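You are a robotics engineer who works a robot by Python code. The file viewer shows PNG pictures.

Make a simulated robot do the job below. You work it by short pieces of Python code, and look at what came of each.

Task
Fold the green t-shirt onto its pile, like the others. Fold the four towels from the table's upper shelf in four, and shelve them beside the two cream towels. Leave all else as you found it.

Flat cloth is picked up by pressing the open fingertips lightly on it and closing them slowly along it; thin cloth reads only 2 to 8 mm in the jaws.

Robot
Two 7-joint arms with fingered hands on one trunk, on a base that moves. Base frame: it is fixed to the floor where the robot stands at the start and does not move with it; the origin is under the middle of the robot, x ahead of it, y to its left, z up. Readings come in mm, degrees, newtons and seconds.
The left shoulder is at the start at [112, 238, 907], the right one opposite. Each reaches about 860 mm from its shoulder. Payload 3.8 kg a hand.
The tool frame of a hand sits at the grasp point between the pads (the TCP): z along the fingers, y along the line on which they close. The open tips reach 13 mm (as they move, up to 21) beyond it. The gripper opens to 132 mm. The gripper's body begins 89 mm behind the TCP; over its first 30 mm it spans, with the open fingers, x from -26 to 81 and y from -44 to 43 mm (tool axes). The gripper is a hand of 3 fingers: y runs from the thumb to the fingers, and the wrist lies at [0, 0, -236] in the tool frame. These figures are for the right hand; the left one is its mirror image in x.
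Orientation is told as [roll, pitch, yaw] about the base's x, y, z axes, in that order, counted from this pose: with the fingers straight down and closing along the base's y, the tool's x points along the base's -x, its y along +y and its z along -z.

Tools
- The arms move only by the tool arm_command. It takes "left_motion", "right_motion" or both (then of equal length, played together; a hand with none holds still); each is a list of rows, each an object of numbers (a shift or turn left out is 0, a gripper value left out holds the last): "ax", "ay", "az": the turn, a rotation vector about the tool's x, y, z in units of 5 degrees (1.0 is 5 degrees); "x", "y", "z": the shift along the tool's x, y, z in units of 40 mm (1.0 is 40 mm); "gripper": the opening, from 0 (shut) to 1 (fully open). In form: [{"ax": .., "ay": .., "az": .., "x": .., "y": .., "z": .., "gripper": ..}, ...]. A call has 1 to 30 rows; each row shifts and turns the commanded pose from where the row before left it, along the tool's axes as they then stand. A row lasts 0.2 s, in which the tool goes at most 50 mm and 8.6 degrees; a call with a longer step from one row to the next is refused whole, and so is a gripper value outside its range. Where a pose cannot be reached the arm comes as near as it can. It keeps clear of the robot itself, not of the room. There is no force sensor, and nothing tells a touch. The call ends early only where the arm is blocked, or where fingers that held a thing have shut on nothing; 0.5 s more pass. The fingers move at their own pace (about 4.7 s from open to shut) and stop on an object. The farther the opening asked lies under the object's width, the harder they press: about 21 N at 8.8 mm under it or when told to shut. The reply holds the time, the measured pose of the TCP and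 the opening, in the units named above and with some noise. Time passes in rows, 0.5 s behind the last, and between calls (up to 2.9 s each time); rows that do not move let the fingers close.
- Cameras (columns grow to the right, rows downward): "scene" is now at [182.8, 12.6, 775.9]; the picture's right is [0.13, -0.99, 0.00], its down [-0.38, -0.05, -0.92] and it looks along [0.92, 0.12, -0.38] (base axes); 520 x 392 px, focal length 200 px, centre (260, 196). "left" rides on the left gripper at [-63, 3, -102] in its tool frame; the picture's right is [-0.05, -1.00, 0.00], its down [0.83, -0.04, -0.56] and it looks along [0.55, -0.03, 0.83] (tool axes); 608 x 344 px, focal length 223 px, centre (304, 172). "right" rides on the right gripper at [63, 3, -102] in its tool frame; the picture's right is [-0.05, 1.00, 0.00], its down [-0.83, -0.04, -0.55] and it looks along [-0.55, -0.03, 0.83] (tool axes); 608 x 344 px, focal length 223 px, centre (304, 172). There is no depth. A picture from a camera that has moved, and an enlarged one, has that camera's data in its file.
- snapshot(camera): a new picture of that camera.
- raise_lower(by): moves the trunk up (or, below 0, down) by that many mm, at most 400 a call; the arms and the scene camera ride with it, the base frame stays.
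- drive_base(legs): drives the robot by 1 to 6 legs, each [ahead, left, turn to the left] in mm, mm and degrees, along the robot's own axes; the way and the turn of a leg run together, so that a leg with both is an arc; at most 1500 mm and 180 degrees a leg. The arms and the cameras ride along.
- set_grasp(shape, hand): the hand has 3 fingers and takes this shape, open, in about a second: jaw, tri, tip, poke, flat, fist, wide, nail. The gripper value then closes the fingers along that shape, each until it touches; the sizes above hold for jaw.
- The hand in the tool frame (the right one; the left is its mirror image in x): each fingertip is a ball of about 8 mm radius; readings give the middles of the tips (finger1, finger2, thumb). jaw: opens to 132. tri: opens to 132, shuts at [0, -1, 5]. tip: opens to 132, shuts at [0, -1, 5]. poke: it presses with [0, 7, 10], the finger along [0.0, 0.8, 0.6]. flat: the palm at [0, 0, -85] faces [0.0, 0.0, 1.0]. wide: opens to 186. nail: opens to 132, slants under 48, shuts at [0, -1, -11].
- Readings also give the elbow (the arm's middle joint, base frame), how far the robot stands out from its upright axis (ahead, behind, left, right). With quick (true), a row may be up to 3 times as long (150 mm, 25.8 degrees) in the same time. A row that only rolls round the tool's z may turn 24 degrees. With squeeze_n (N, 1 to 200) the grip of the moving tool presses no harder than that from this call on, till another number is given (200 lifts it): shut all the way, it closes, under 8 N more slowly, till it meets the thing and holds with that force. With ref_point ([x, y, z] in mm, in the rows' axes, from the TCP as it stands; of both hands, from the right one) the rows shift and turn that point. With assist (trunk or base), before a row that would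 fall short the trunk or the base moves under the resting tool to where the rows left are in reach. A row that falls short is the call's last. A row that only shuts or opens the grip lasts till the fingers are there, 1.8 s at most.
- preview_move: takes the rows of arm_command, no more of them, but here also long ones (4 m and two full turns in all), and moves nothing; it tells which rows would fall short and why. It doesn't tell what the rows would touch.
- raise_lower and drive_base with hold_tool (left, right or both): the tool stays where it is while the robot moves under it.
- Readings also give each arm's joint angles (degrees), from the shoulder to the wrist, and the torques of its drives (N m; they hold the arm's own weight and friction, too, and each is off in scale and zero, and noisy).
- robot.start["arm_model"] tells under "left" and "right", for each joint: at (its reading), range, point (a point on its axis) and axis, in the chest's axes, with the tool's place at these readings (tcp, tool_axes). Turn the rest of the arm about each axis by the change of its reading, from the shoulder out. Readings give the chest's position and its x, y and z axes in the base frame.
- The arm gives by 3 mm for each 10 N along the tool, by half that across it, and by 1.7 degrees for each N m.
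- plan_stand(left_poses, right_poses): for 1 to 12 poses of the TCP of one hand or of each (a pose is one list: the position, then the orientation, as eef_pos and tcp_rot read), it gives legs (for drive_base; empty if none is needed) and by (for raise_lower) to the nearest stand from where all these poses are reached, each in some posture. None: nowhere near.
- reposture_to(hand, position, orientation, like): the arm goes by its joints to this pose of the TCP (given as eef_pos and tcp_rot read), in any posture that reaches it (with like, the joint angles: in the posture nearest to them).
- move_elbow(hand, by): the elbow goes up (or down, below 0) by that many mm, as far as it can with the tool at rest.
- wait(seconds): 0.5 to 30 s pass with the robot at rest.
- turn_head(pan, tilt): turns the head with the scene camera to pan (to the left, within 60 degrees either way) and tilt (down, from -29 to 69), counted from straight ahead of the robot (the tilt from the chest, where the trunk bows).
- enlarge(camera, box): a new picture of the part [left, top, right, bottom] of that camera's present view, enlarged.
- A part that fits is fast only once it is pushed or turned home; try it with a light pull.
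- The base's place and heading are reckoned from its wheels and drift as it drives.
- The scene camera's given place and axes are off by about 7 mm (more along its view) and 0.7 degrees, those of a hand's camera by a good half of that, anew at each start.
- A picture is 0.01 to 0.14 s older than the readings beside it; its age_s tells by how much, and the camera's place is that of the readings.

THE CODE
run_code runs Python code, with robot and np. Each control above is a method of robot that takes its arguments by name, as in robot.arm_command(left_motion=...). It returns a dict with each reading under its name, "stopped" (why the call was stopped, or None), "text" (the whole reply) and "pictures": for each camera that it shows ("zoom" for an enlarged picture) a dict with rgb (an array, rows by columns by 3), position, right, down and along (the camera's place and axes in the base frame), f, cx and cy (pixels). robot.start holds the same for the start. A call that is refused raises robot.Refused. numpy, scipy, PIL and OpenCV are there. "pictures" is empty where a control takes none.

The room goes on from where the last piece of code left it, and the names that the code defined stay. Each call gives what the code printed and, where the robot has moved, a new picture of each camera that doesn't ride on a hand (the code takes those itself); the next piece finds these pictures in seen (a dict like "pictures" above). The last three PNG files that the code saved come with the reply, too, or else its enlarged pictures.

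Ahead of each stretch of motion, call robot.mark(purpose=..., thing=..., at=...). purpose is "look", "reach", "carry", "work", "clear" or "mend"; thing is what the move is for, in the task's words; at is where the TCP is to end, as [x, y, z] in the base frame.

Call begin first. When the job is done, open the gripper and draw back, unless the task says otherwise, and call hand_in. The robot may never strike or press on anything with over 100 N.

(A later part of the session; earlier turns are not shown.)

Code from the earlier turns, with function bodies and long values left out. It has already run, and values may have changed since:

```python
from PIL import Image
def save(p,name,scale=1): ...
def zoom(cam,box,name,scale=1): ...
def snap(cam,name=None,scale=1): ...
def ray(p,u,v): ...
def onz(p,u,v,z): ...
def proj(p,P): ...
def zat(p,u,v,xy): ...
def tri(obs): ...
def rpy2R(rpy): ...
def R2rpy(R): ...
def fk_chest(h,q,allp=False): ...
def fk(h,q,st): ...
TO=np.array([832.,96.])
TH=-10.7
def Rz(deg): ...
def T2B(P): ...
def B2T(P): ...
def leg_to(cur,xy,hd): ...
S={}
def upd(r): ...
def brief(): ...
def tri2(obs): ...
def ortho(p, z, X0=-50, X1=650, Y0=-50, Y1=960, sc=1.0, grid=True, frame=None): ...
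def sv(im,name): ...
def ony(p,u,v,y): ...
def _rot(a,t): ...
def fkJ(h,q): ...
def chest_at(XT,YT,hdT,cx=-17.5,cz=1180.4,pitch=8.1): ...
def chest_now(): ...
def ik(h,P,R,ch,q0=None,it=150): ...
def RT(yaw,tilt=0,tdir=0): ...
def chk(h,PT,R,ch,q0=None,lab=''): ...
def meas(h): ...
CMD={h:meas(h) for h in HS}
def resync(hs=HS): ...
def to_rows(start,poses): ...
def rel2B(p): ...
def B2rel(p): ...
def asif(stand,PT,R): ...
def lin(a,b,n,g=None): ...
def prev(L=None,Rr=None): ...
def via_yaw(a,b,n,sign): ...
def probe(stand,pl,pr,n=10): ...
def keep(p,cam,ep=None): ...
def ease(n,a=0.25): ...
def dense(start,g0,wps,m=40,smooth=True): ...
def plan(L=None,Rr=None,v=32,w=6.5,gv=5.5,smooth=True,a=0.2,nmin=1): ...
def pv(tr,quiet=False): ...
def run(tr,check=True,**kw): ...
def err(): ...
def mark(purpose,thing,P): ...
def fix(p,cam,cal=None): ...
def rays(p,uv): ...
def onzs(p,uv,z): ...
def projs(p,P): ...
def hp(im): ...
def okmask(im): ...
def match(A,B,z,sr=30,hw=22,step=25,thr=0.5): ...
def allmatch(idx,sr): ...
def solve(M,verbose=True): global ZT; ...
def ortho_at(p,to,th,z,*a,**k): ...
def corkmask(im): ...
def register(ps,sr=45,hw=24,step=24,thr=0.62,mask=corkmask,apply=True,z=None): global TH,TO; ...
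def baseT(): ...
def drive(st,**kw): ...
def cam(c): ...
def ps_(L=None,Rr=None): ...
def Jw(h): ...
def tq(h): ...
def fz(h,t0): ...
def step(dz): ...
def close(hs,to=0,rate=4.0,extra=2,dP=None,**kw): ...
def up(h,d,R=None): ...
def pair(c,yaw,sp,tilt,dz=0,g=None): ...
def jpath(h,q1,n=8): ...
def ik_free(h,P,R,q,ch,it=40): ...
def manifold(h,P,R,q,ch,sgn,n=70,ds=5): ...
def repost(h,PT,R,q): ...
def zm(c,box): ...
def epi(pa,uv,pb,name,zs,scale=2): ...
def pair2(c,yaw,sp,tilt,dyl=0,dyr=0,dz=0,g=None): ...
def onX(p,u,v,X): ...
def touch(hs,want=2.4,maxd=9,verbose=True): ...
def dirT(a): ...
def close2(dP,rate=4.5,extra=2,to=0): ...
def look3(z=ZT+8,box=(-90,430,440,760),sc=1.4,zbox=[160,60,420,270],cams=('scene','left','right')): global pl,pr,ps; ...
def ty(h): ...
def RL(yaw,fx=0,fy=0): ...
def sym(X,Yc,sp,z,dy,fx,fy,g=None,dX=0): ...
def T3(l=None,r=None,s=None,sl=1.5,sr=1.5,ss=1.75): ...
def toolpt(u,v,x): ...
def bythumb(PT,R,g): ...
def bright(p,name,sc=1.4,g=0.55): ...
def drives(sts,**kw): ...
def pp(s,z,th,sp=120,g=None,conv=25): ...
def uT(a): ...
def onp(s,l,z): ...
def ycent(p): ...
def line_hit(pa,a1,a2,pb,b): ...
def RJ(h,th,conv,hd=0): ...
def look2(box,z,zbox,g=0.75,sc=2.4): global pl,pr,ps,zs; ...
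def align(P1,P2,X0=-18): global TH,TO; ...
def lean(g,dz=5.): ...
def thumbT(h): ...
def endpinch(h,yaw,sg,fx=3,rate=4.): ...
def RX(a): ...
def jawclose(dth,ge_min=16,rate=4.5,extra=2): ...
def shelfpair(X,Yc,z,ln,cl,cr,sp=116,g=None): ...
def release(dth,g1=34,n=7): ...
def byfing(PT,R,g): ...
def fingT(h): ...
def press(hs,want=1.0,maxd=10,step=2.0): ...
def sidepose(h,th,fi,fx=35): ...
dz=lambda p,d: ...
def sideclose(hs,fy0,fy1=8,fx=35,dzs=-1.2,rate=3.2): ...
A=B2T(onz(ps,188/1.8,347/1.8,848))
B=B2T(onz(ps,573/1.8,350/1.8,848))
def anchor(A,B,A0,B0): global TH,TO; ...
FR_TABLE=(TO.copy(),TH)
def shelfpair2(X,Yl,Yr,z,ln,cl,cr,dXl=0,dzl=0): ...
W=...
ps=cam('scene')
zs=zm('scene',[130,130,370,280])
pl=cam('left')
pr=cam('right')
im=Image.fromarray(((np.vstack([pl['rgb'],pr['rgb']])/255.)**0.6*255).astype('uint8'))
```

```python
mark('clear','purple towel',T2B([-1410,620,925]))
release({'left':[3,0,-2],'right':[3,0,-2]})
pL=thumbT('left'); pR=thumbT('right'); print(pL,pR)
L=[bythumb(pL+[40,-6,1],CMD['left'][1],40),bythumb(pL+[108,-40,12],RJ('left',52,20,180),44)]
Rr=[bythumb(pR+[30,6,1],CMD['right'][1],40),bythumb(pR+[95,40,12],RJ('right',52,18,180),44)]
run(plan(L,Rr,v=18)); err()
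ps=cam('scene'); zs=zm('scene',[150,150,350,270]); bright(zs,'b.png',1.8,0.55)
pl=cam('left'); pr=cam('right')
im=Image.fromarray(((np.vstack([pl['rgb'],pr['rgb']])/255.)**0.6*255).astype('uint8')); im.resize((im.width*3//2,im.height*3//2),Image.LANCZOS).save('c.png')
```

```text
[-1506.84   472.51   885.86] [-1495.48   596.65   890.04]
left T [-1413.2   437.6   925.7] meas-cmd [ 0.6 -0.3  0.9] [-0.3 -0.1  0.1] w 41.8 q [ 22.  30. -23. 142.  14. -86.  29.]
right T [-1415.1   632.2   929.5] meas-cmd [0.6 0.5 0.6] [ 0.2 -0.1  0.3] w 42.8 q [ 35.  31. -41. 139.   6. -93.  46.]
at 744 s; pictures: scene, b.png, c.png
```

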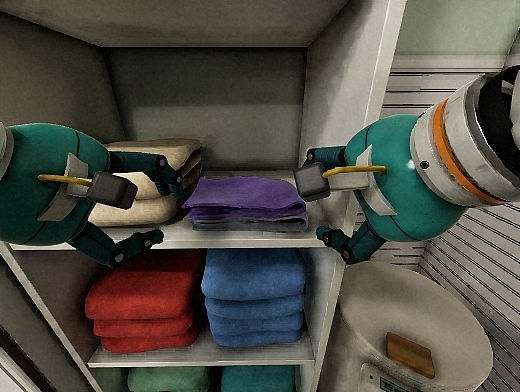

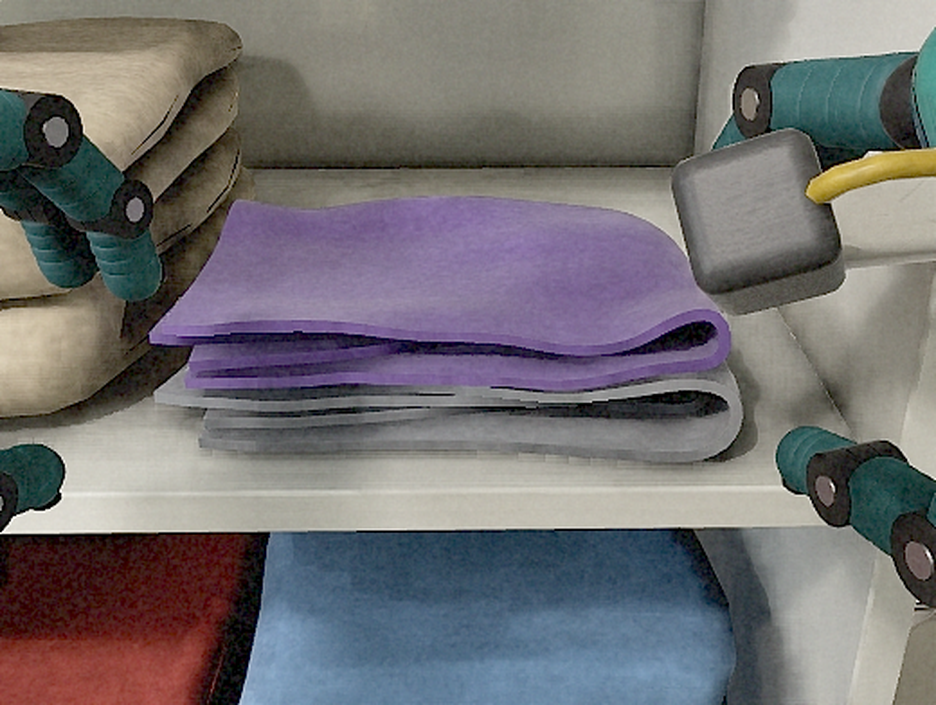

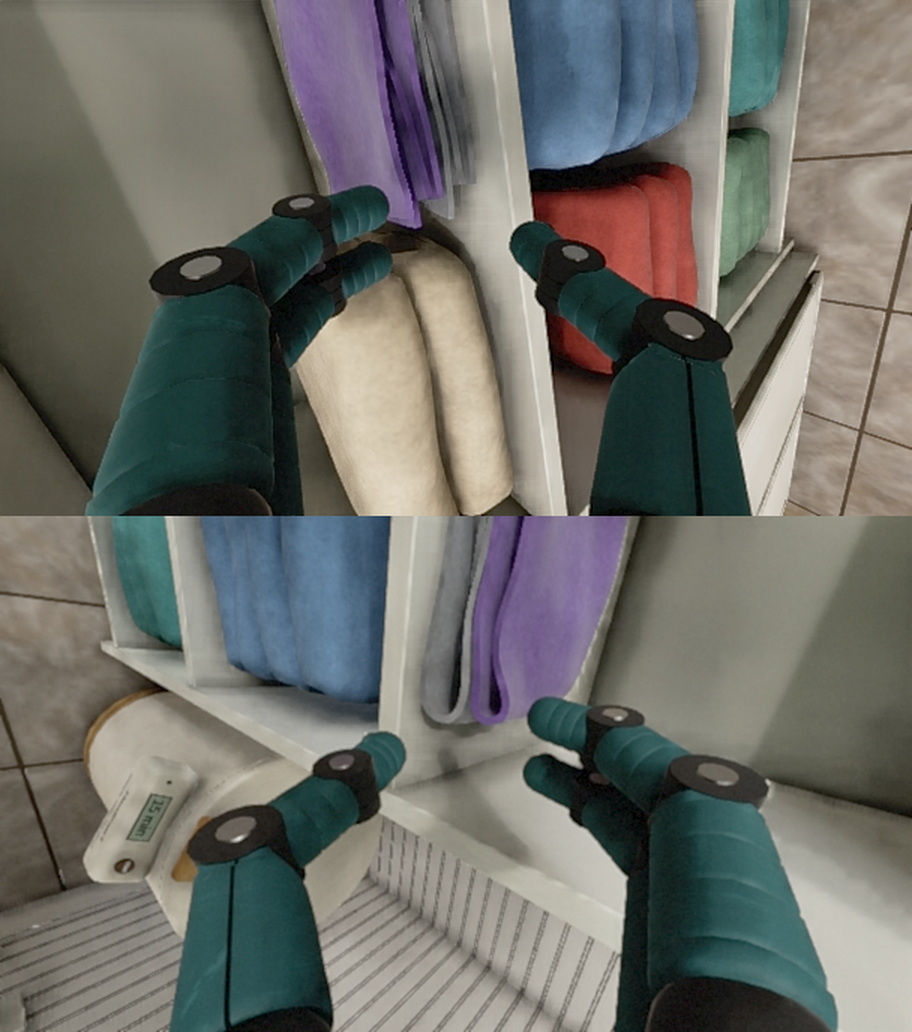

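```python
print('purple L4 corner',tri2([(zs,152/1.8,338/1.8),(pl,405/1.5,223/1.5)]),'spine',tri2([(zs,728/1.8,335/1.8),(pr,492/1.5,(725-516)/1.5)]))
print([np.round(onX(zs,u/1.8,v/1.8,X)) for u,v,X in ((450,198,-1605),(238,202,-1612),(620,210,-1605),(450,340,-1490),(690,310,-1485))])
FR_SHELF=(TO.copy(),TH)
TO,TH=FR_TABLE[0].copy(),FR_TABLE[1]
print(baseT())
mark('reach','orange towel',T2B([60,750,545]))
drives([(-760,560,255),(-650,600,360)])
ps=cam('scene'); save(ps,'b.png',1.8)
zs=zm('scene',[140,215,300,335]); bright(zs,'a.png',1.8,0.6)
err()
```

```text
purple L4 corner (array([-1473.94,   435.33,   906.29]), [array([ -1.3, -10.6]), array([ 8. , -2.7])]) spine (array([-1453.89,   626.18,   912.89]), [array([-1.1, -1.1]), array([-1. ,  0.6])])
[array([-1605.,   528.,   904.]), array([-1612.,   426.,   899.]), array([-1605.,   607.,   899.]), array([-1490.,   536.,   890.]), array([-1485.,   620.,   906.])]
[-985.23  571.59  177.62]
base [-655.16  602.25    1.02] None
left T [-227.3  730.8  925.8] meas-cmd [0. 0. 0.] [0. 0. 0.] w 41.8 q [ 22.  30. -23. 142.  14. -86.  29.]
right T [-223.   536.9  929.5] meas-cmd [0. 0. 0.] [0. 0. 0.] w 42.8 q [ 35.  31. -40. 139.   6. -92.  46.]
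at 752 s; pictures: scene, b.png, a.png
```

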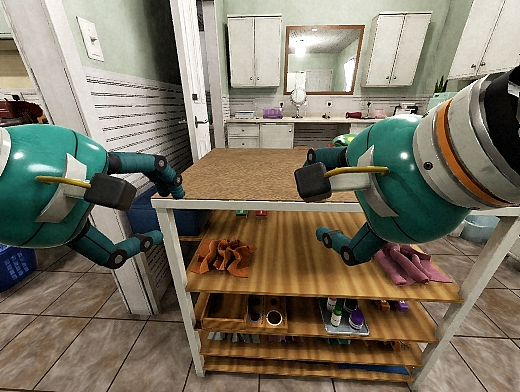

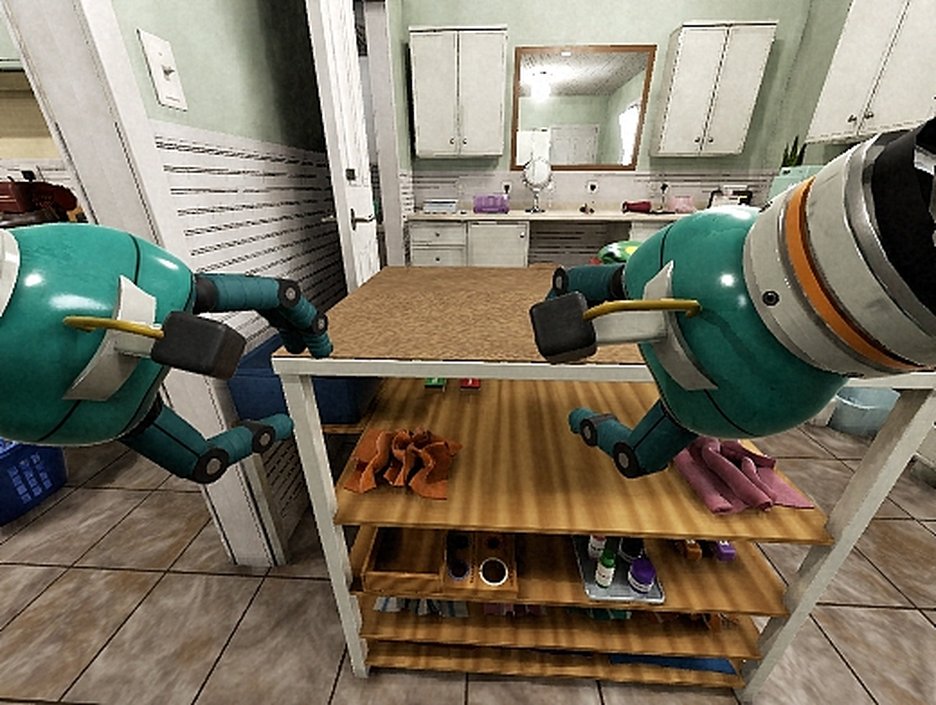

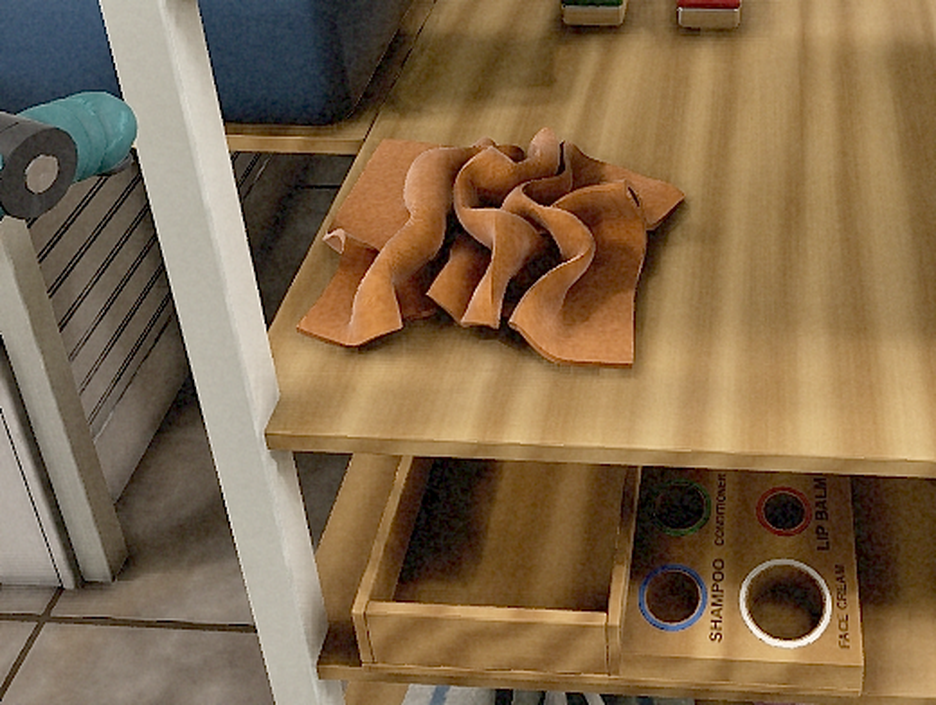

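```python
A=B2T(onz(ps,335/1.8,519/1.8,518)); B=B2T(onz(ps,831/1.8,540/1.8,518)); print(A,B,np.linalg.norm(A-B))
print([np.round(B2T(onz(ps,u/1.8,v/1.8,840))) for u,v in ((273,358),(640,366),(930,372))])
anchor(A,B,(-1,867),(-4,22))
print([np.round(B2T(onz(ps,u/1.8,v/1.8,840))) for u,v in ((273,358),(640,366),(930,372))])
o=ortho(zs,522,-30,300,620,920,2.6); sv(((o/255.)**0.6*255).astype('uint8'),'a.png')
print('door frame',np.round(B2T(onz(ps,283/1.8,566/1.8,0))),np.round(B2T(onz(ps,235/1.8,566/1.8,0))))
```

```text
[  0.4  846.01 518.  ] [-23.73   7.99 518.  ] 838.3762039302209
[array([-17., 874., 840.]), array([-29., 390., 840.]), array([-37.,  32., 840.])]
turned -1.45 base [-650.21  603.46    2.46]
[array([-19., 892., 840.]), array([-19., 407., 840.]), array([-18.,  49., 840.])]
door frame [ 255. 1202.    0.] [ 249. 1348.    0.]
at 752 s; pictures: a.png
```

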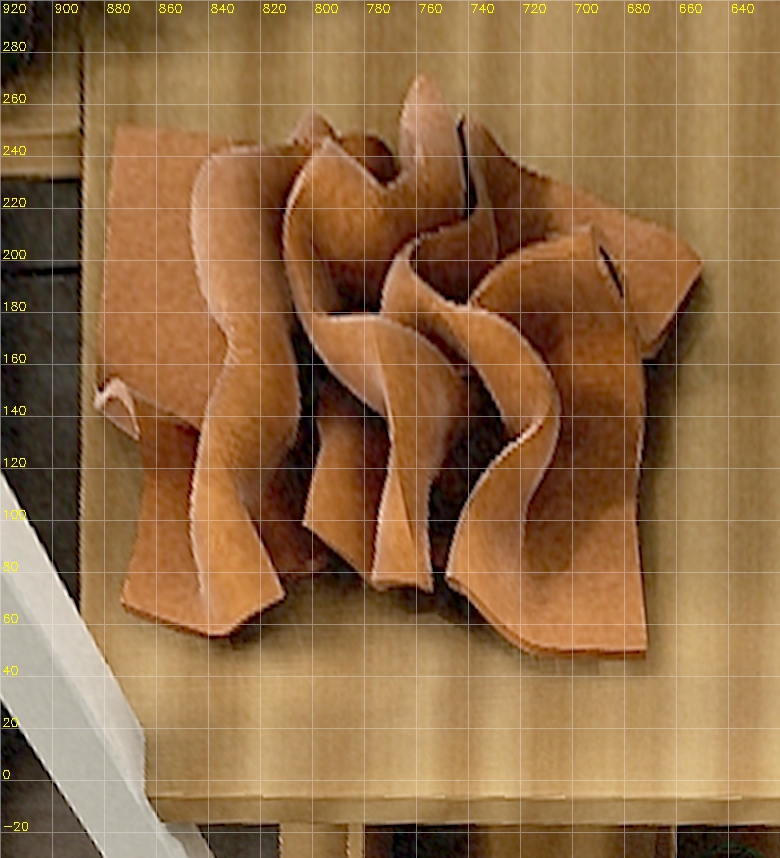

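```python
mark('reach','orange towel',T2B([90,733,546]))
run(plan([(T2B([-95,735,900]),RL(0,50,0),44)],[(T2B([-105,530,880]),RJ('right',60,15),46)],v=34,w=7.5))
r=upd(robot.raise_lower(by=-290)); resync(); print(r['stopped']); err()
ch=chest_now()
chk('left',[90,733,546],RL(0,42,0),ch); chk('left',[88,828,546],RT(25,42,25),ch); chk('right',[-14,670,525],RJ('right',60,15),ch)
ps=cam('scene'); save(ps,'b.png',1.8)
```

```text
None
left T [-95.  735.3 611.1] meas-cmd [0. 0. 0.] [0. 0. 0.] w 41.8 q [ 48.  -9.  -6. 131. -21. -88.  93.]
right T [-104.8  530.8  590.4] meas-cmd [0. 0. 0.] [0. 0. 0.] w 44.2 q [ 40.  15. -19. 133. -10. -72.  21.]
 left [ 90 733 546] err 0.0 0.0 [ 75.   2.   6.  82. -10. -75. 101.] elbowT [-343.  790.  619.]
 left [ 88 828 546] err 0.0 0.0 [ 77.   0.  15.  80. -29. -77. 116.] elbowT [-338.  780.  625.]
 right [-14 670 525] err 0.0 0.0 [ 58.   5. -28.  96. -23. -59.  36.] elbowT [-412.  408.  568.]
at 760 s; pictures: scene, b.png
```

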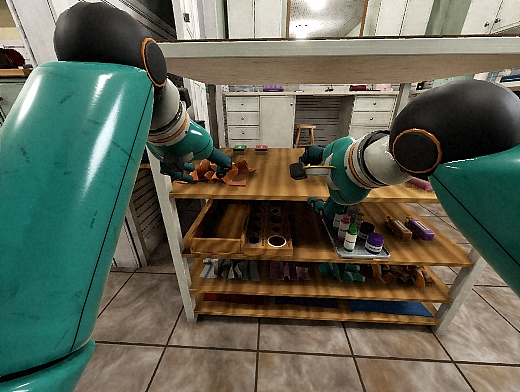

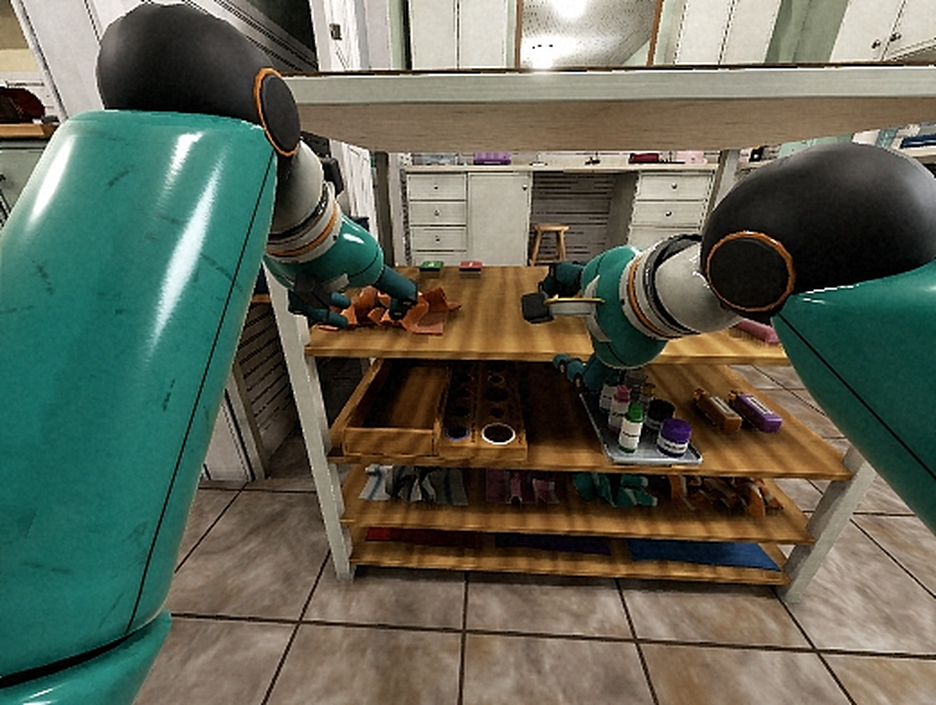

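```python
zs0=zm('scene',[160,140,270,210]); bright(zs0,'b.png',1.8,0.55)
run(plan(L=[(T2B([55,733,592]),RL(0,43,0),42)],v=30)); err()
pl=cam('left'); zs=zm('scene',[160,140,270,210])
o=np.hstack([ortho(p,z,-30,190,640,900,2.2) for p,z in ((pl,523),(pl,548))]); sv(((o/255.)**0.6*255).astype('uint8'),'a.png')
bright(pl,'c.png',1.8,0.55)
```

```text
left T [ 55.4 732.5 591.4] meas-cmd [ 0.4 -0.5 -0.6] [ 0.1 -0.  -0.4] w 40.5 q [ 73.  -3.   9.  96. -14. -83.  94.]
right T [-104.8  530.9  590.1] meas-cmd [-0.   0.1 -0.3] [-0.   0.1  0. ] w 44.2 q [ 40.  15. -19. 133. -10. -72.  21.]
at 762 s; pictures: scene, b.png, a.png, c.png
```

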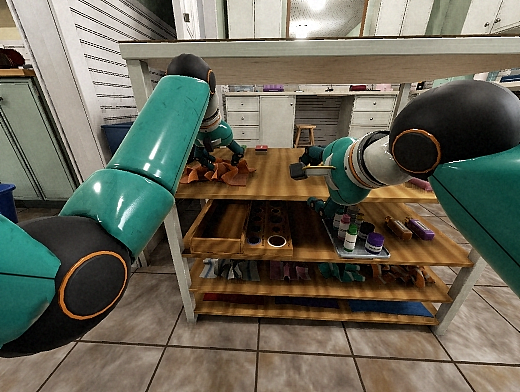

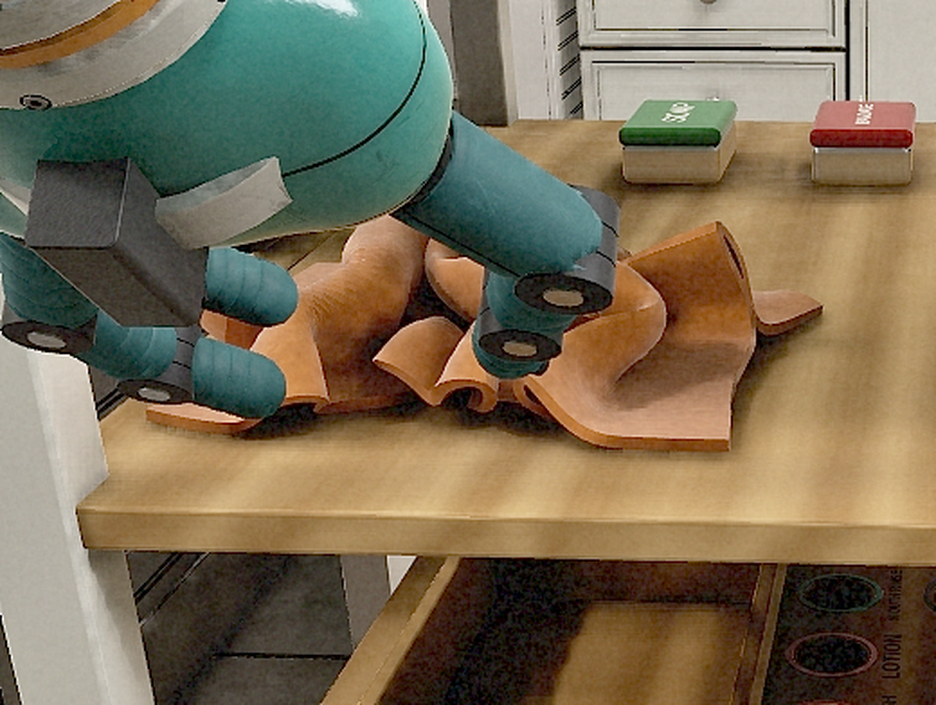

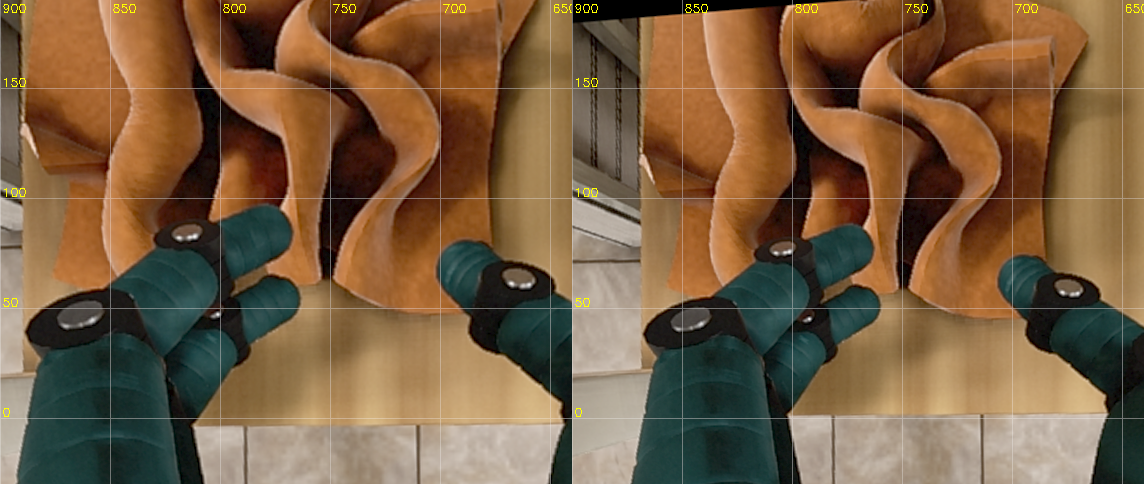

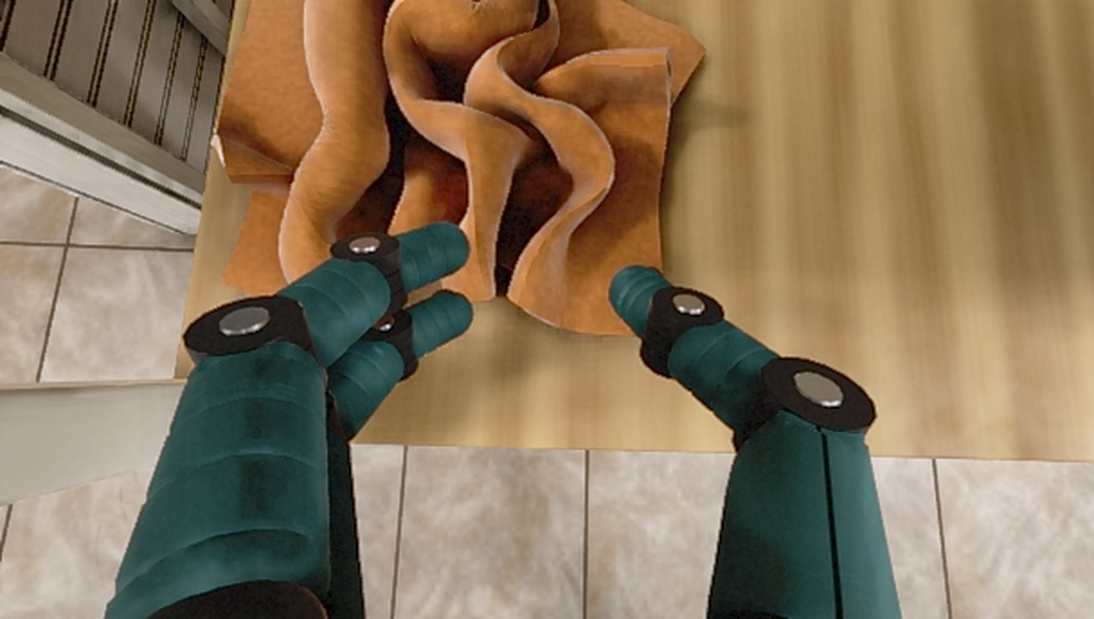

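```python
R=RL(-8,43,2)
run(plan(L=[(T2B([82,724,570]),R,36),(T2B([88,723,547]),R,35)],v=18))
close(['left'],rate=4.6); err(); print(S['left_fingertips'])
mark('work','orange towel',T2B([12,715,549]))
if S['left_grip_width']>3:
    run(plan(L=[up('left',[-35,-3,2]),up('left',[-74,-6,2])],v=15)); err()
pl=cam('left'); zs=zm('scene',[160,140,270,210])
o=np.hstack([ortho(p,z,-60,140,620,900,2.0) for p,z in ((zs,521),(pl,523))]); sv(((o/255.)**0.6*255).astype('uint8'),'a.png')
bright(pl,'c.png',1.6,0.55); bright(zs,'b.png',1.6,0.55)
```

```text
left T [ 88.7 721.8 546.2] meas-cmd [ 0.7 -1.2 -0.8] [ 0.  -0.1 -0.4] w 8.8 q [ 75.  -1.   6.  82. -15. -73.  92.]
right T [-105.   530.7  590. ] meas-cmd [-0.2 -0.  -0.4] [-0.   0.1  0. ] w 44.2 q [ 40.  15. -19. 133. -10. -72.  21.]
[[-11.7, 8.6, 4.4], [12.4, 11.2, 4.4], [0.1, -7.3, 1.8]]
left T [ 14.5 716.3 548. ] meas-cmd [ 0.5 -0.7 -1. ] [-0.  -0.1 -0.4] w 8.8 q [ 64.  -5.   1. 100. -18. -80.  91.]
right T [-105.   530.7  590. ] meas-cmd [-0.2 -0.  -0.4] [-0.   0.1  0. ] w 44.2 q [ 40.  15. -19. 133. -10. -72.  21.]
at 768 s; pictures: scene, a.png, c.png, b.png
```

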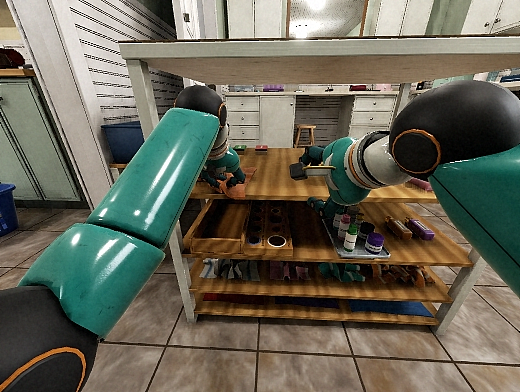

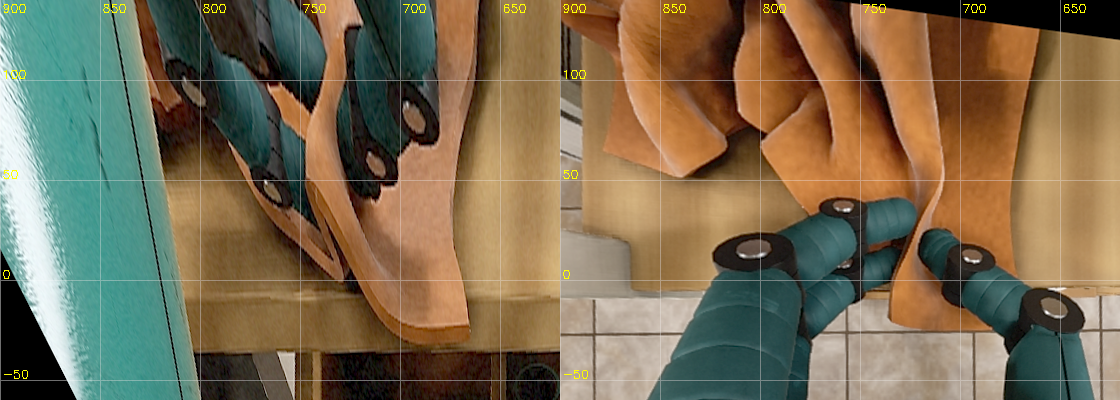

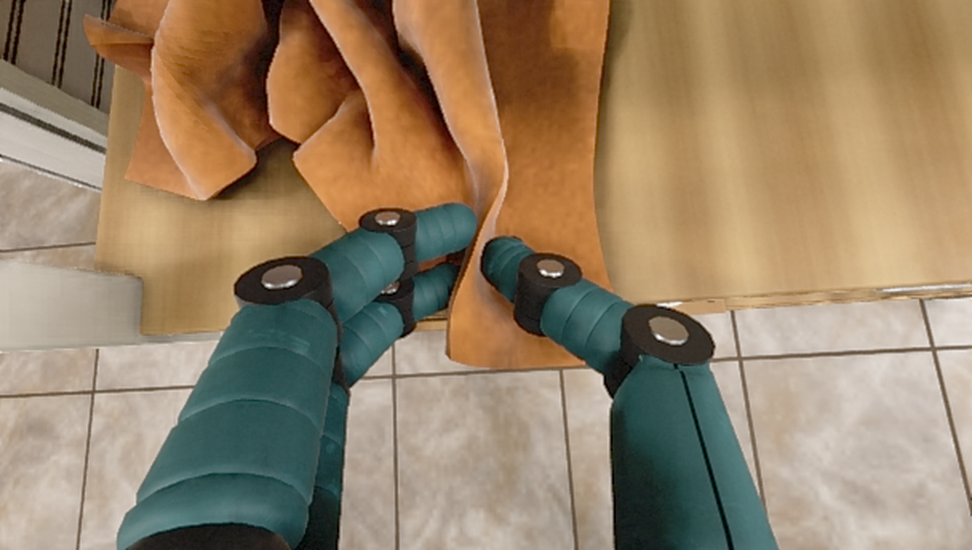

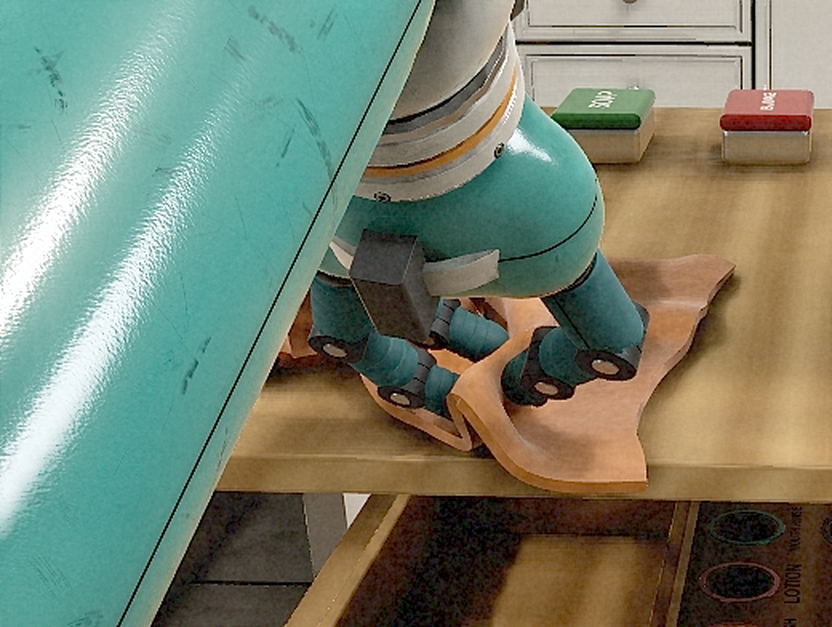

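```python
run(plan(L=[up('left',[-6,0,0])],v=8))
R=CMD['left'][1]; P=B2T(CMD['left'][0])
run({'left':[(T2B(P+[0,0,d]),R,g) for d,g in ((0.5,12),(2,17),(4,22),(8,27))]},check=False)
RLp=RT(0,43,18)
mark('reach','orange towel',T2B([92,832,547]))
run(plan(L=[(T2B(P+[4,6,38]),R,34),(T2B([45,780,592]),RT(-3,43,10),40),(T2B([78,824,585]),RLp,42)],v=26)); err()
pl=cam('left')
o=np.hstack([ortho(p,z,-50,190,640,920,2.2) for p,z in ((pl,523),(pl,546))]); sv(((o/255.)**0.6*255).astype('uint8'),'a.png')
bright(pl,'c.png',1.8,0.55)
```

```text
left T [ 79.1 823.6 584.4] meas-cmd [ 1.1 -0.4 -0.6] [ 0.2 -0.  -0.2] w 40.5 q [ 75.   4.  10.  90. -20. -83.  92.]
right T [-105.1  530.7  590. ] meas-cmd [-0.3 -0.1 -0.4] [-0.   0.1  0. ] w 44.2 q [ 39.  15. -19. 133. -10. -72.  21.]
at 772 s; pictures: scene, a.png, c.png
```

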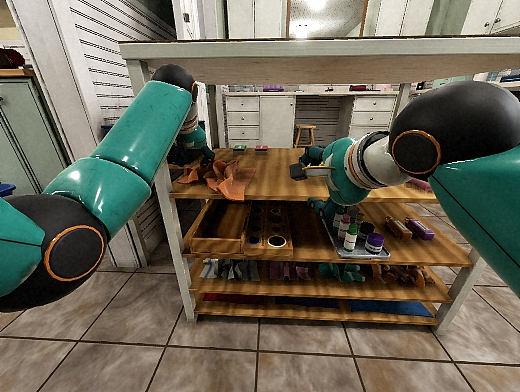

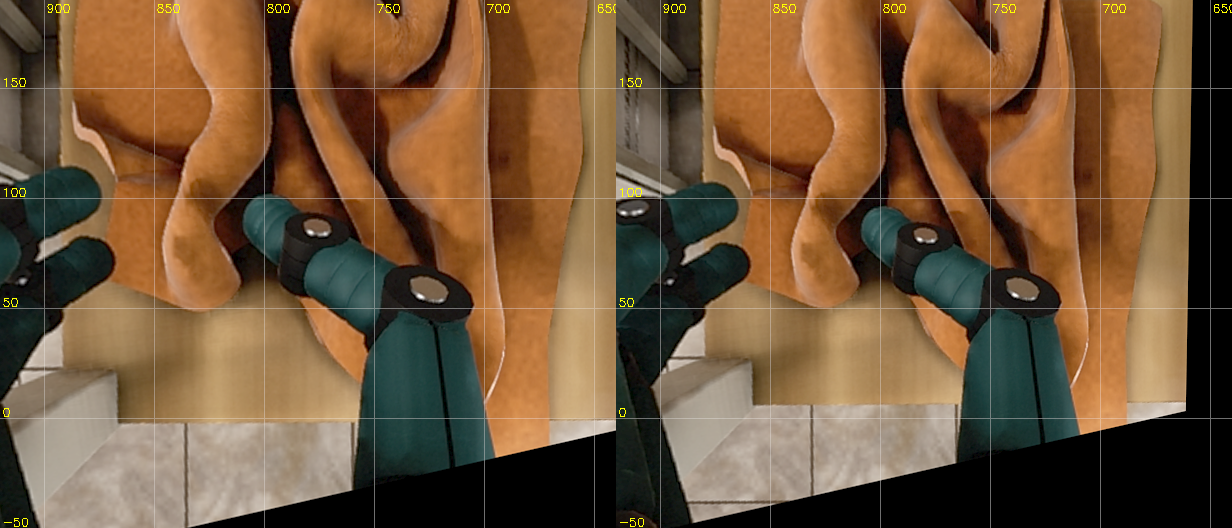

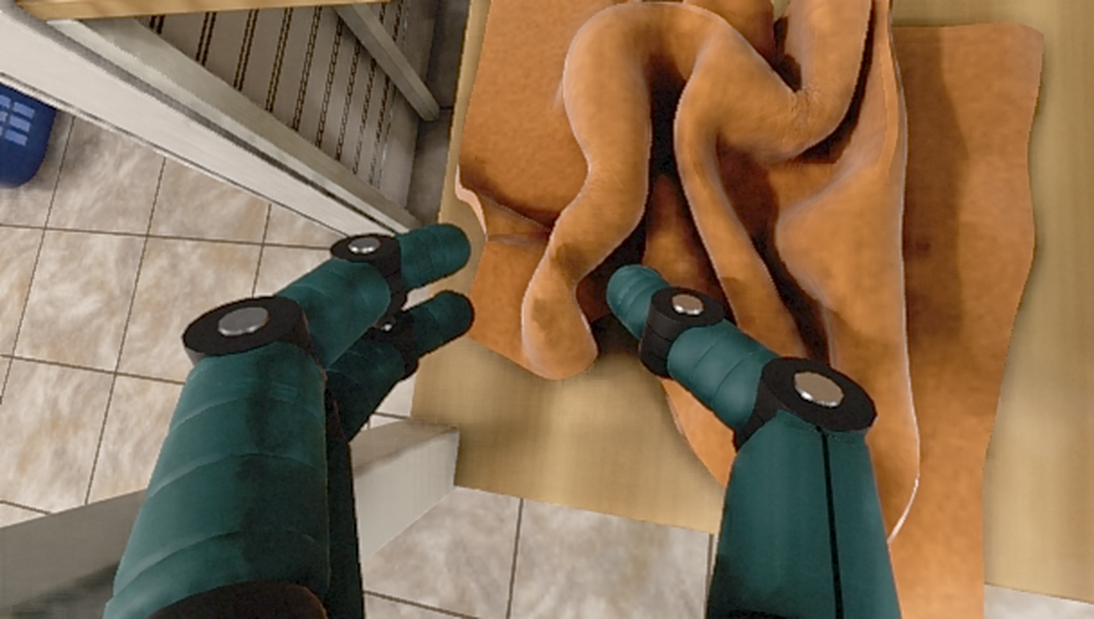

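```python
run(plan(L=[(T2B([86,827,565]),RLp,36),(T2B([88,827,547]),RLp,35)],v=16))
close(['left'],rate=4.6); err(); print(S['left_fingertips'])
mark('work','orange towel',T2B([5,780,549]))
if S['left_grip_width']>3:
    run(plan(L=[(T2B([72,797,549]),RLp,None),(T2B([40,783,549]),RT(0,43,12),None),(T2B([6,780,549]),RT(0,43,8),None)],v=15)); err()
pl=cam('left'); zs=zm('scene',[160,140,270,210]); pr=cam('right')
o=np.hstack([ortho(p,z,-60,140,620,900,2.0) for p,z in ((zs,521),(pl,523))]); sv(((o/255.)**0.6*255).astype('uint8'),'a.png')
bright(pl,'c.png',1.6,0.55); bright(zs,'b.png',1.6,0.55)
```

```text
left T [ 89.2 825.4 545.6] meas-cmd [ 1.2 -1.6 -1.4] [ 0.1 -0.1 -0.3] w 8.5 q [ 74.   4.  11.  83. -20. -76.  93.]
right T [-105.   530.7  590. ] meas-cmd [-0.2 -0.  -0.4] [-0.   0.1  0. ] w 44.2 q [ 39.  15. -19. 133. -10. -72.  21.]
[[-12.2, 9.6, 3.6], [12.4, 8.5, 3.1], [-0.3, -7.0, 1.0]]
left T [  6.6 778.4 547.7] meas-cmd [ 0.6 -1.6 -1.3] [ 0.   0.2 -0.4] w 7.1 q [ 62.  -3.   7. 105. -18. -82.  92.]
right T [-105.   530.6  589.9] meas-cmd [-0.2 -0.1 -0.5] [-0.   0.1  0. ] w 44.2 q [ 39.  15. -19. 133. -10. -72.  21.]
at 779 s; pictures: scene, a.png, c.png, b.png
```

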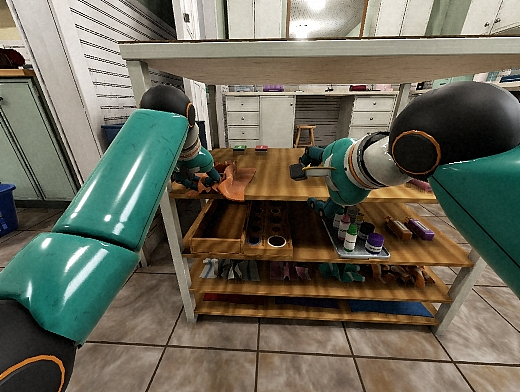

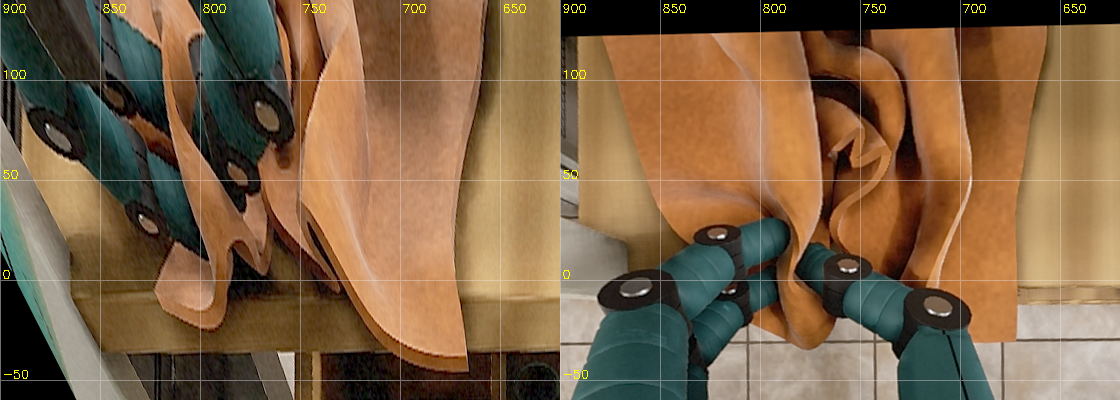

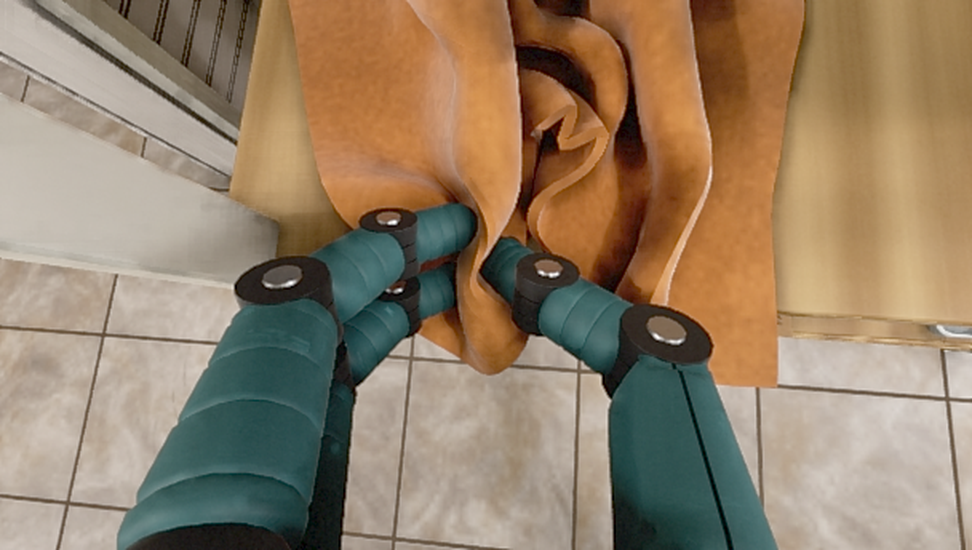

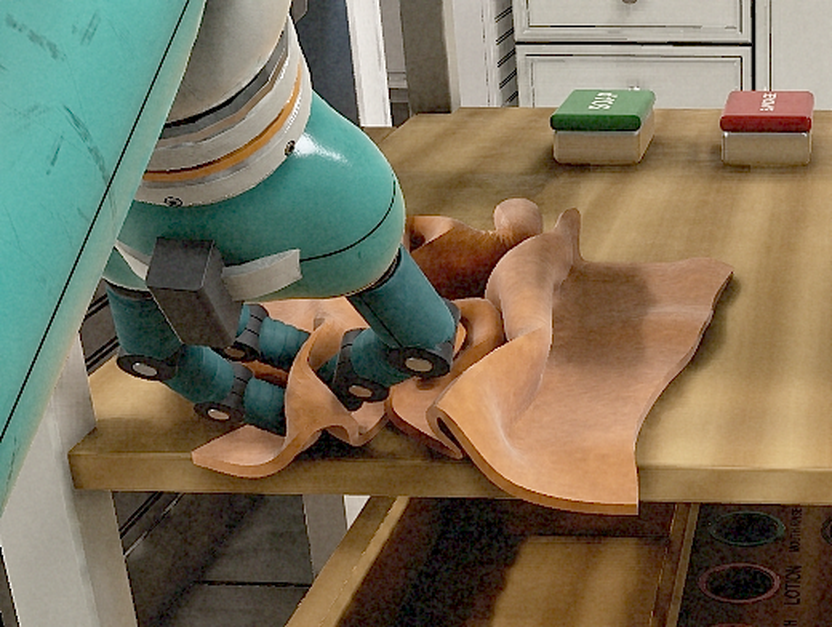

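```python
run(plan(L=[(T2B([-11,789,548]),RT(4,43,6),None)],v=9))
R=CMD['left'][1]; P=B2T(CMD['left'][0])
run({'left':[(T2B(P+[0,0,d]),R,g) for d,g in ((0.5,11),(2,16),(4,21),(8,26))]},check=False)
mark('reach','orange towel',T2B([-14,810,528]))
run(plan([(T2B(P+[-6,-2,30]),R,32),(T2B([-45,785,598]),RT(-12,44,0),40)],[(T2B([-100,570,575]),RJ('right',60,16),45),(T2B([-92,620,556]),RJ('right',60,18),46)],v=26)); err()
pl=cam('left'); zs=zm('scene',[160,140,270,210]); pr=cam('right')
o=np.hstack([ortho(p,z,-70,110,620,900,2.2) for p,z in ((zs,521),(pl,523))]); sv(((o/255.)**0.6*255).astype('uint8'),'a.png')
bright(pl,'c.png',1.6,0.55); bright(zs,'b.png',1.6,0.55)
```

```text
left T [-44.4 783.6 597. ] meas-cmd [ 0.6 -1.4 -1. ] [-0.1 -0.1 -0.1] w 40.5 q [ 58.   0.   5. 122.  -9. -93.  80.]
right T [-91.9 620.3 555.2] meas-cmd [ 0.1  0.3 -0.8] [-0.4  0.1 -0.3] w 44.2 q [ 44.   6. -27. 119. -20. -66.  24.]
at 782 s; pictures: scene, a.png, c.png, b.png
```

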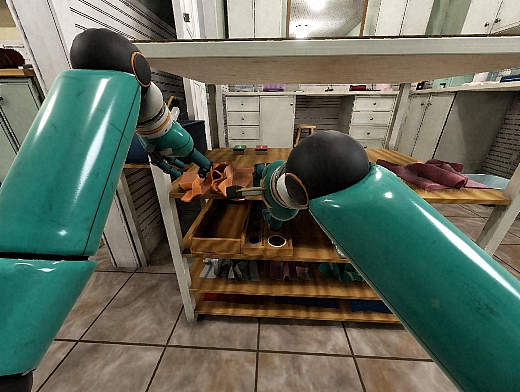

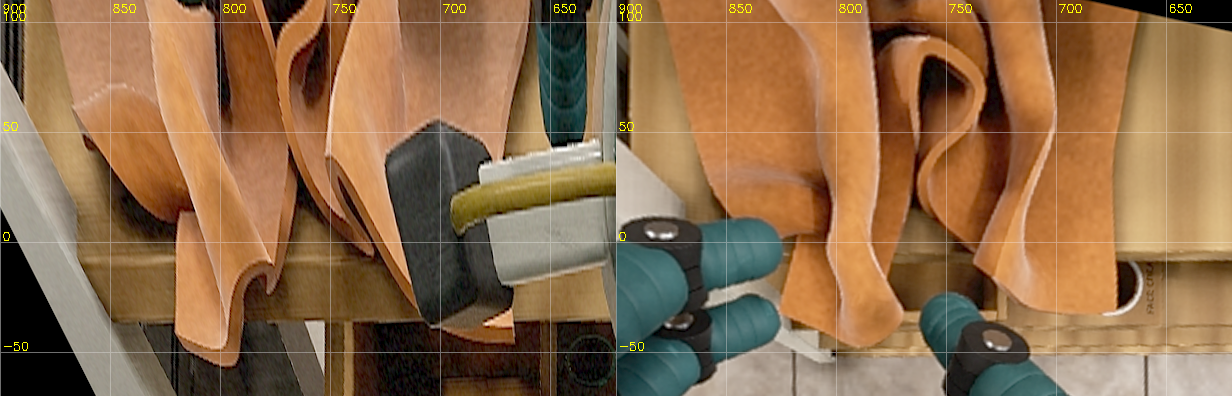

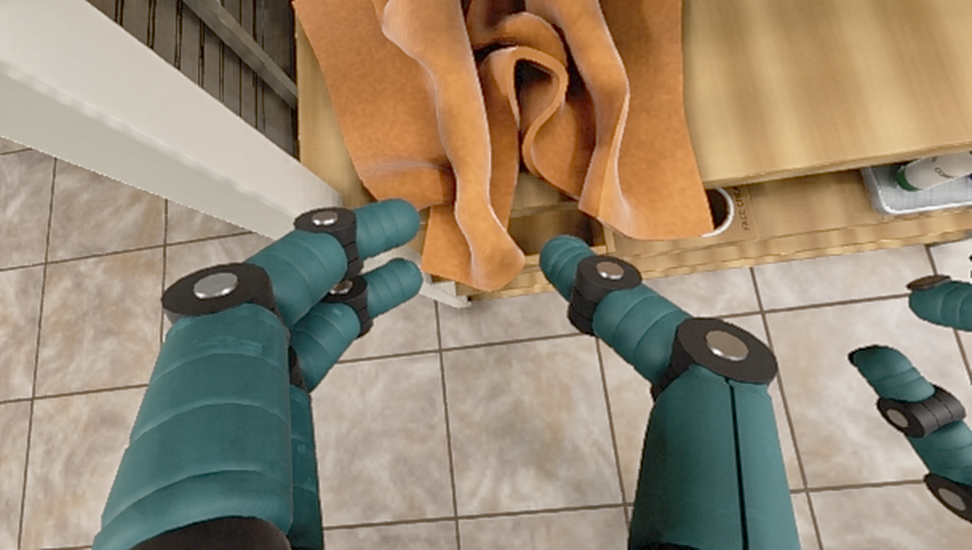

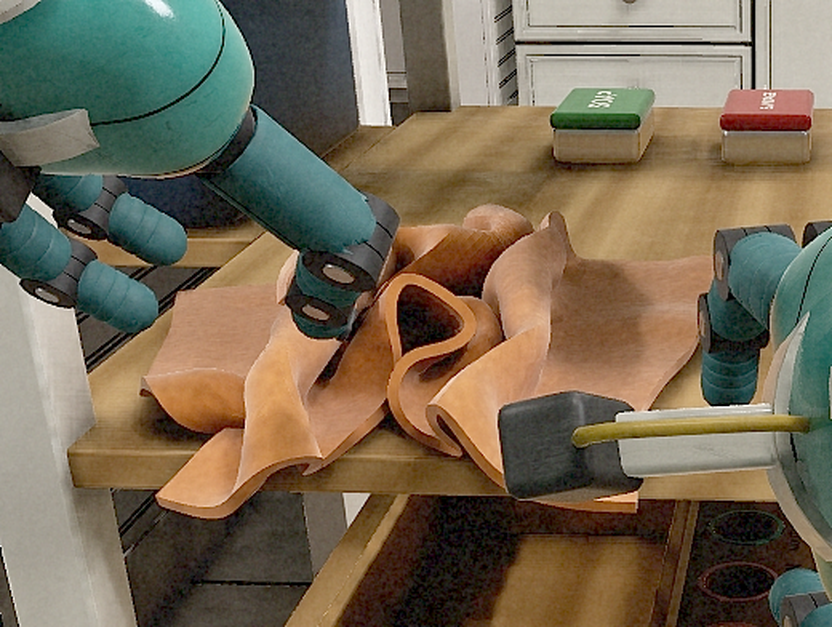

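```python
RLh=RJ('left',60,22); RRh=RJ('right',60,22)
L=[(T2B([-92,815,572]),RT(-62,52,-12),44),bythumb([-72,826,503],RLh,48),bythumb([-23,814,497],RLh,50),bythumb([-17,812,515],RLh,40)]
Rr=[(T2B([-85,640,545]),RJ('right',60,20),47),bythumb([-66,675,498],RRh,48),bythumb([-22,690,495],RRh,48),bythumb([-17,691,512],RRh,38)]
run(plan(L,Rr,v=26,w=7.5)); err()
zl=zm('left',[200,70,420,230]); zr=zm('right',[190,70,410,230])
im=Image.fromarray(((np.vstack([zl['rgb'],zr['rgb']])/255.)**0.6*255).astype('uint8')); im.resize((im.width*3//2,im.height*3//2),Image.LANCZOS).save('c.png')
```

```text
left T [ -5.6 806.3 541. ] meas-cmd [ 1.2 -1.6 -1.1] [ 0.1 -0.1 -0.2] w 35.0 q [ 48.  42. -13. 108.  27. -44.  14.]
right T [ -7.5 694.7 537.2] meas-cmd [-0.3 -0.2 -1. ] [-0.1 -0.  -0.2] w 37.1 q [ 60.   2. -25.  94. -16. -56.  26.]
at 787 s; pictures: scene, c.png
```

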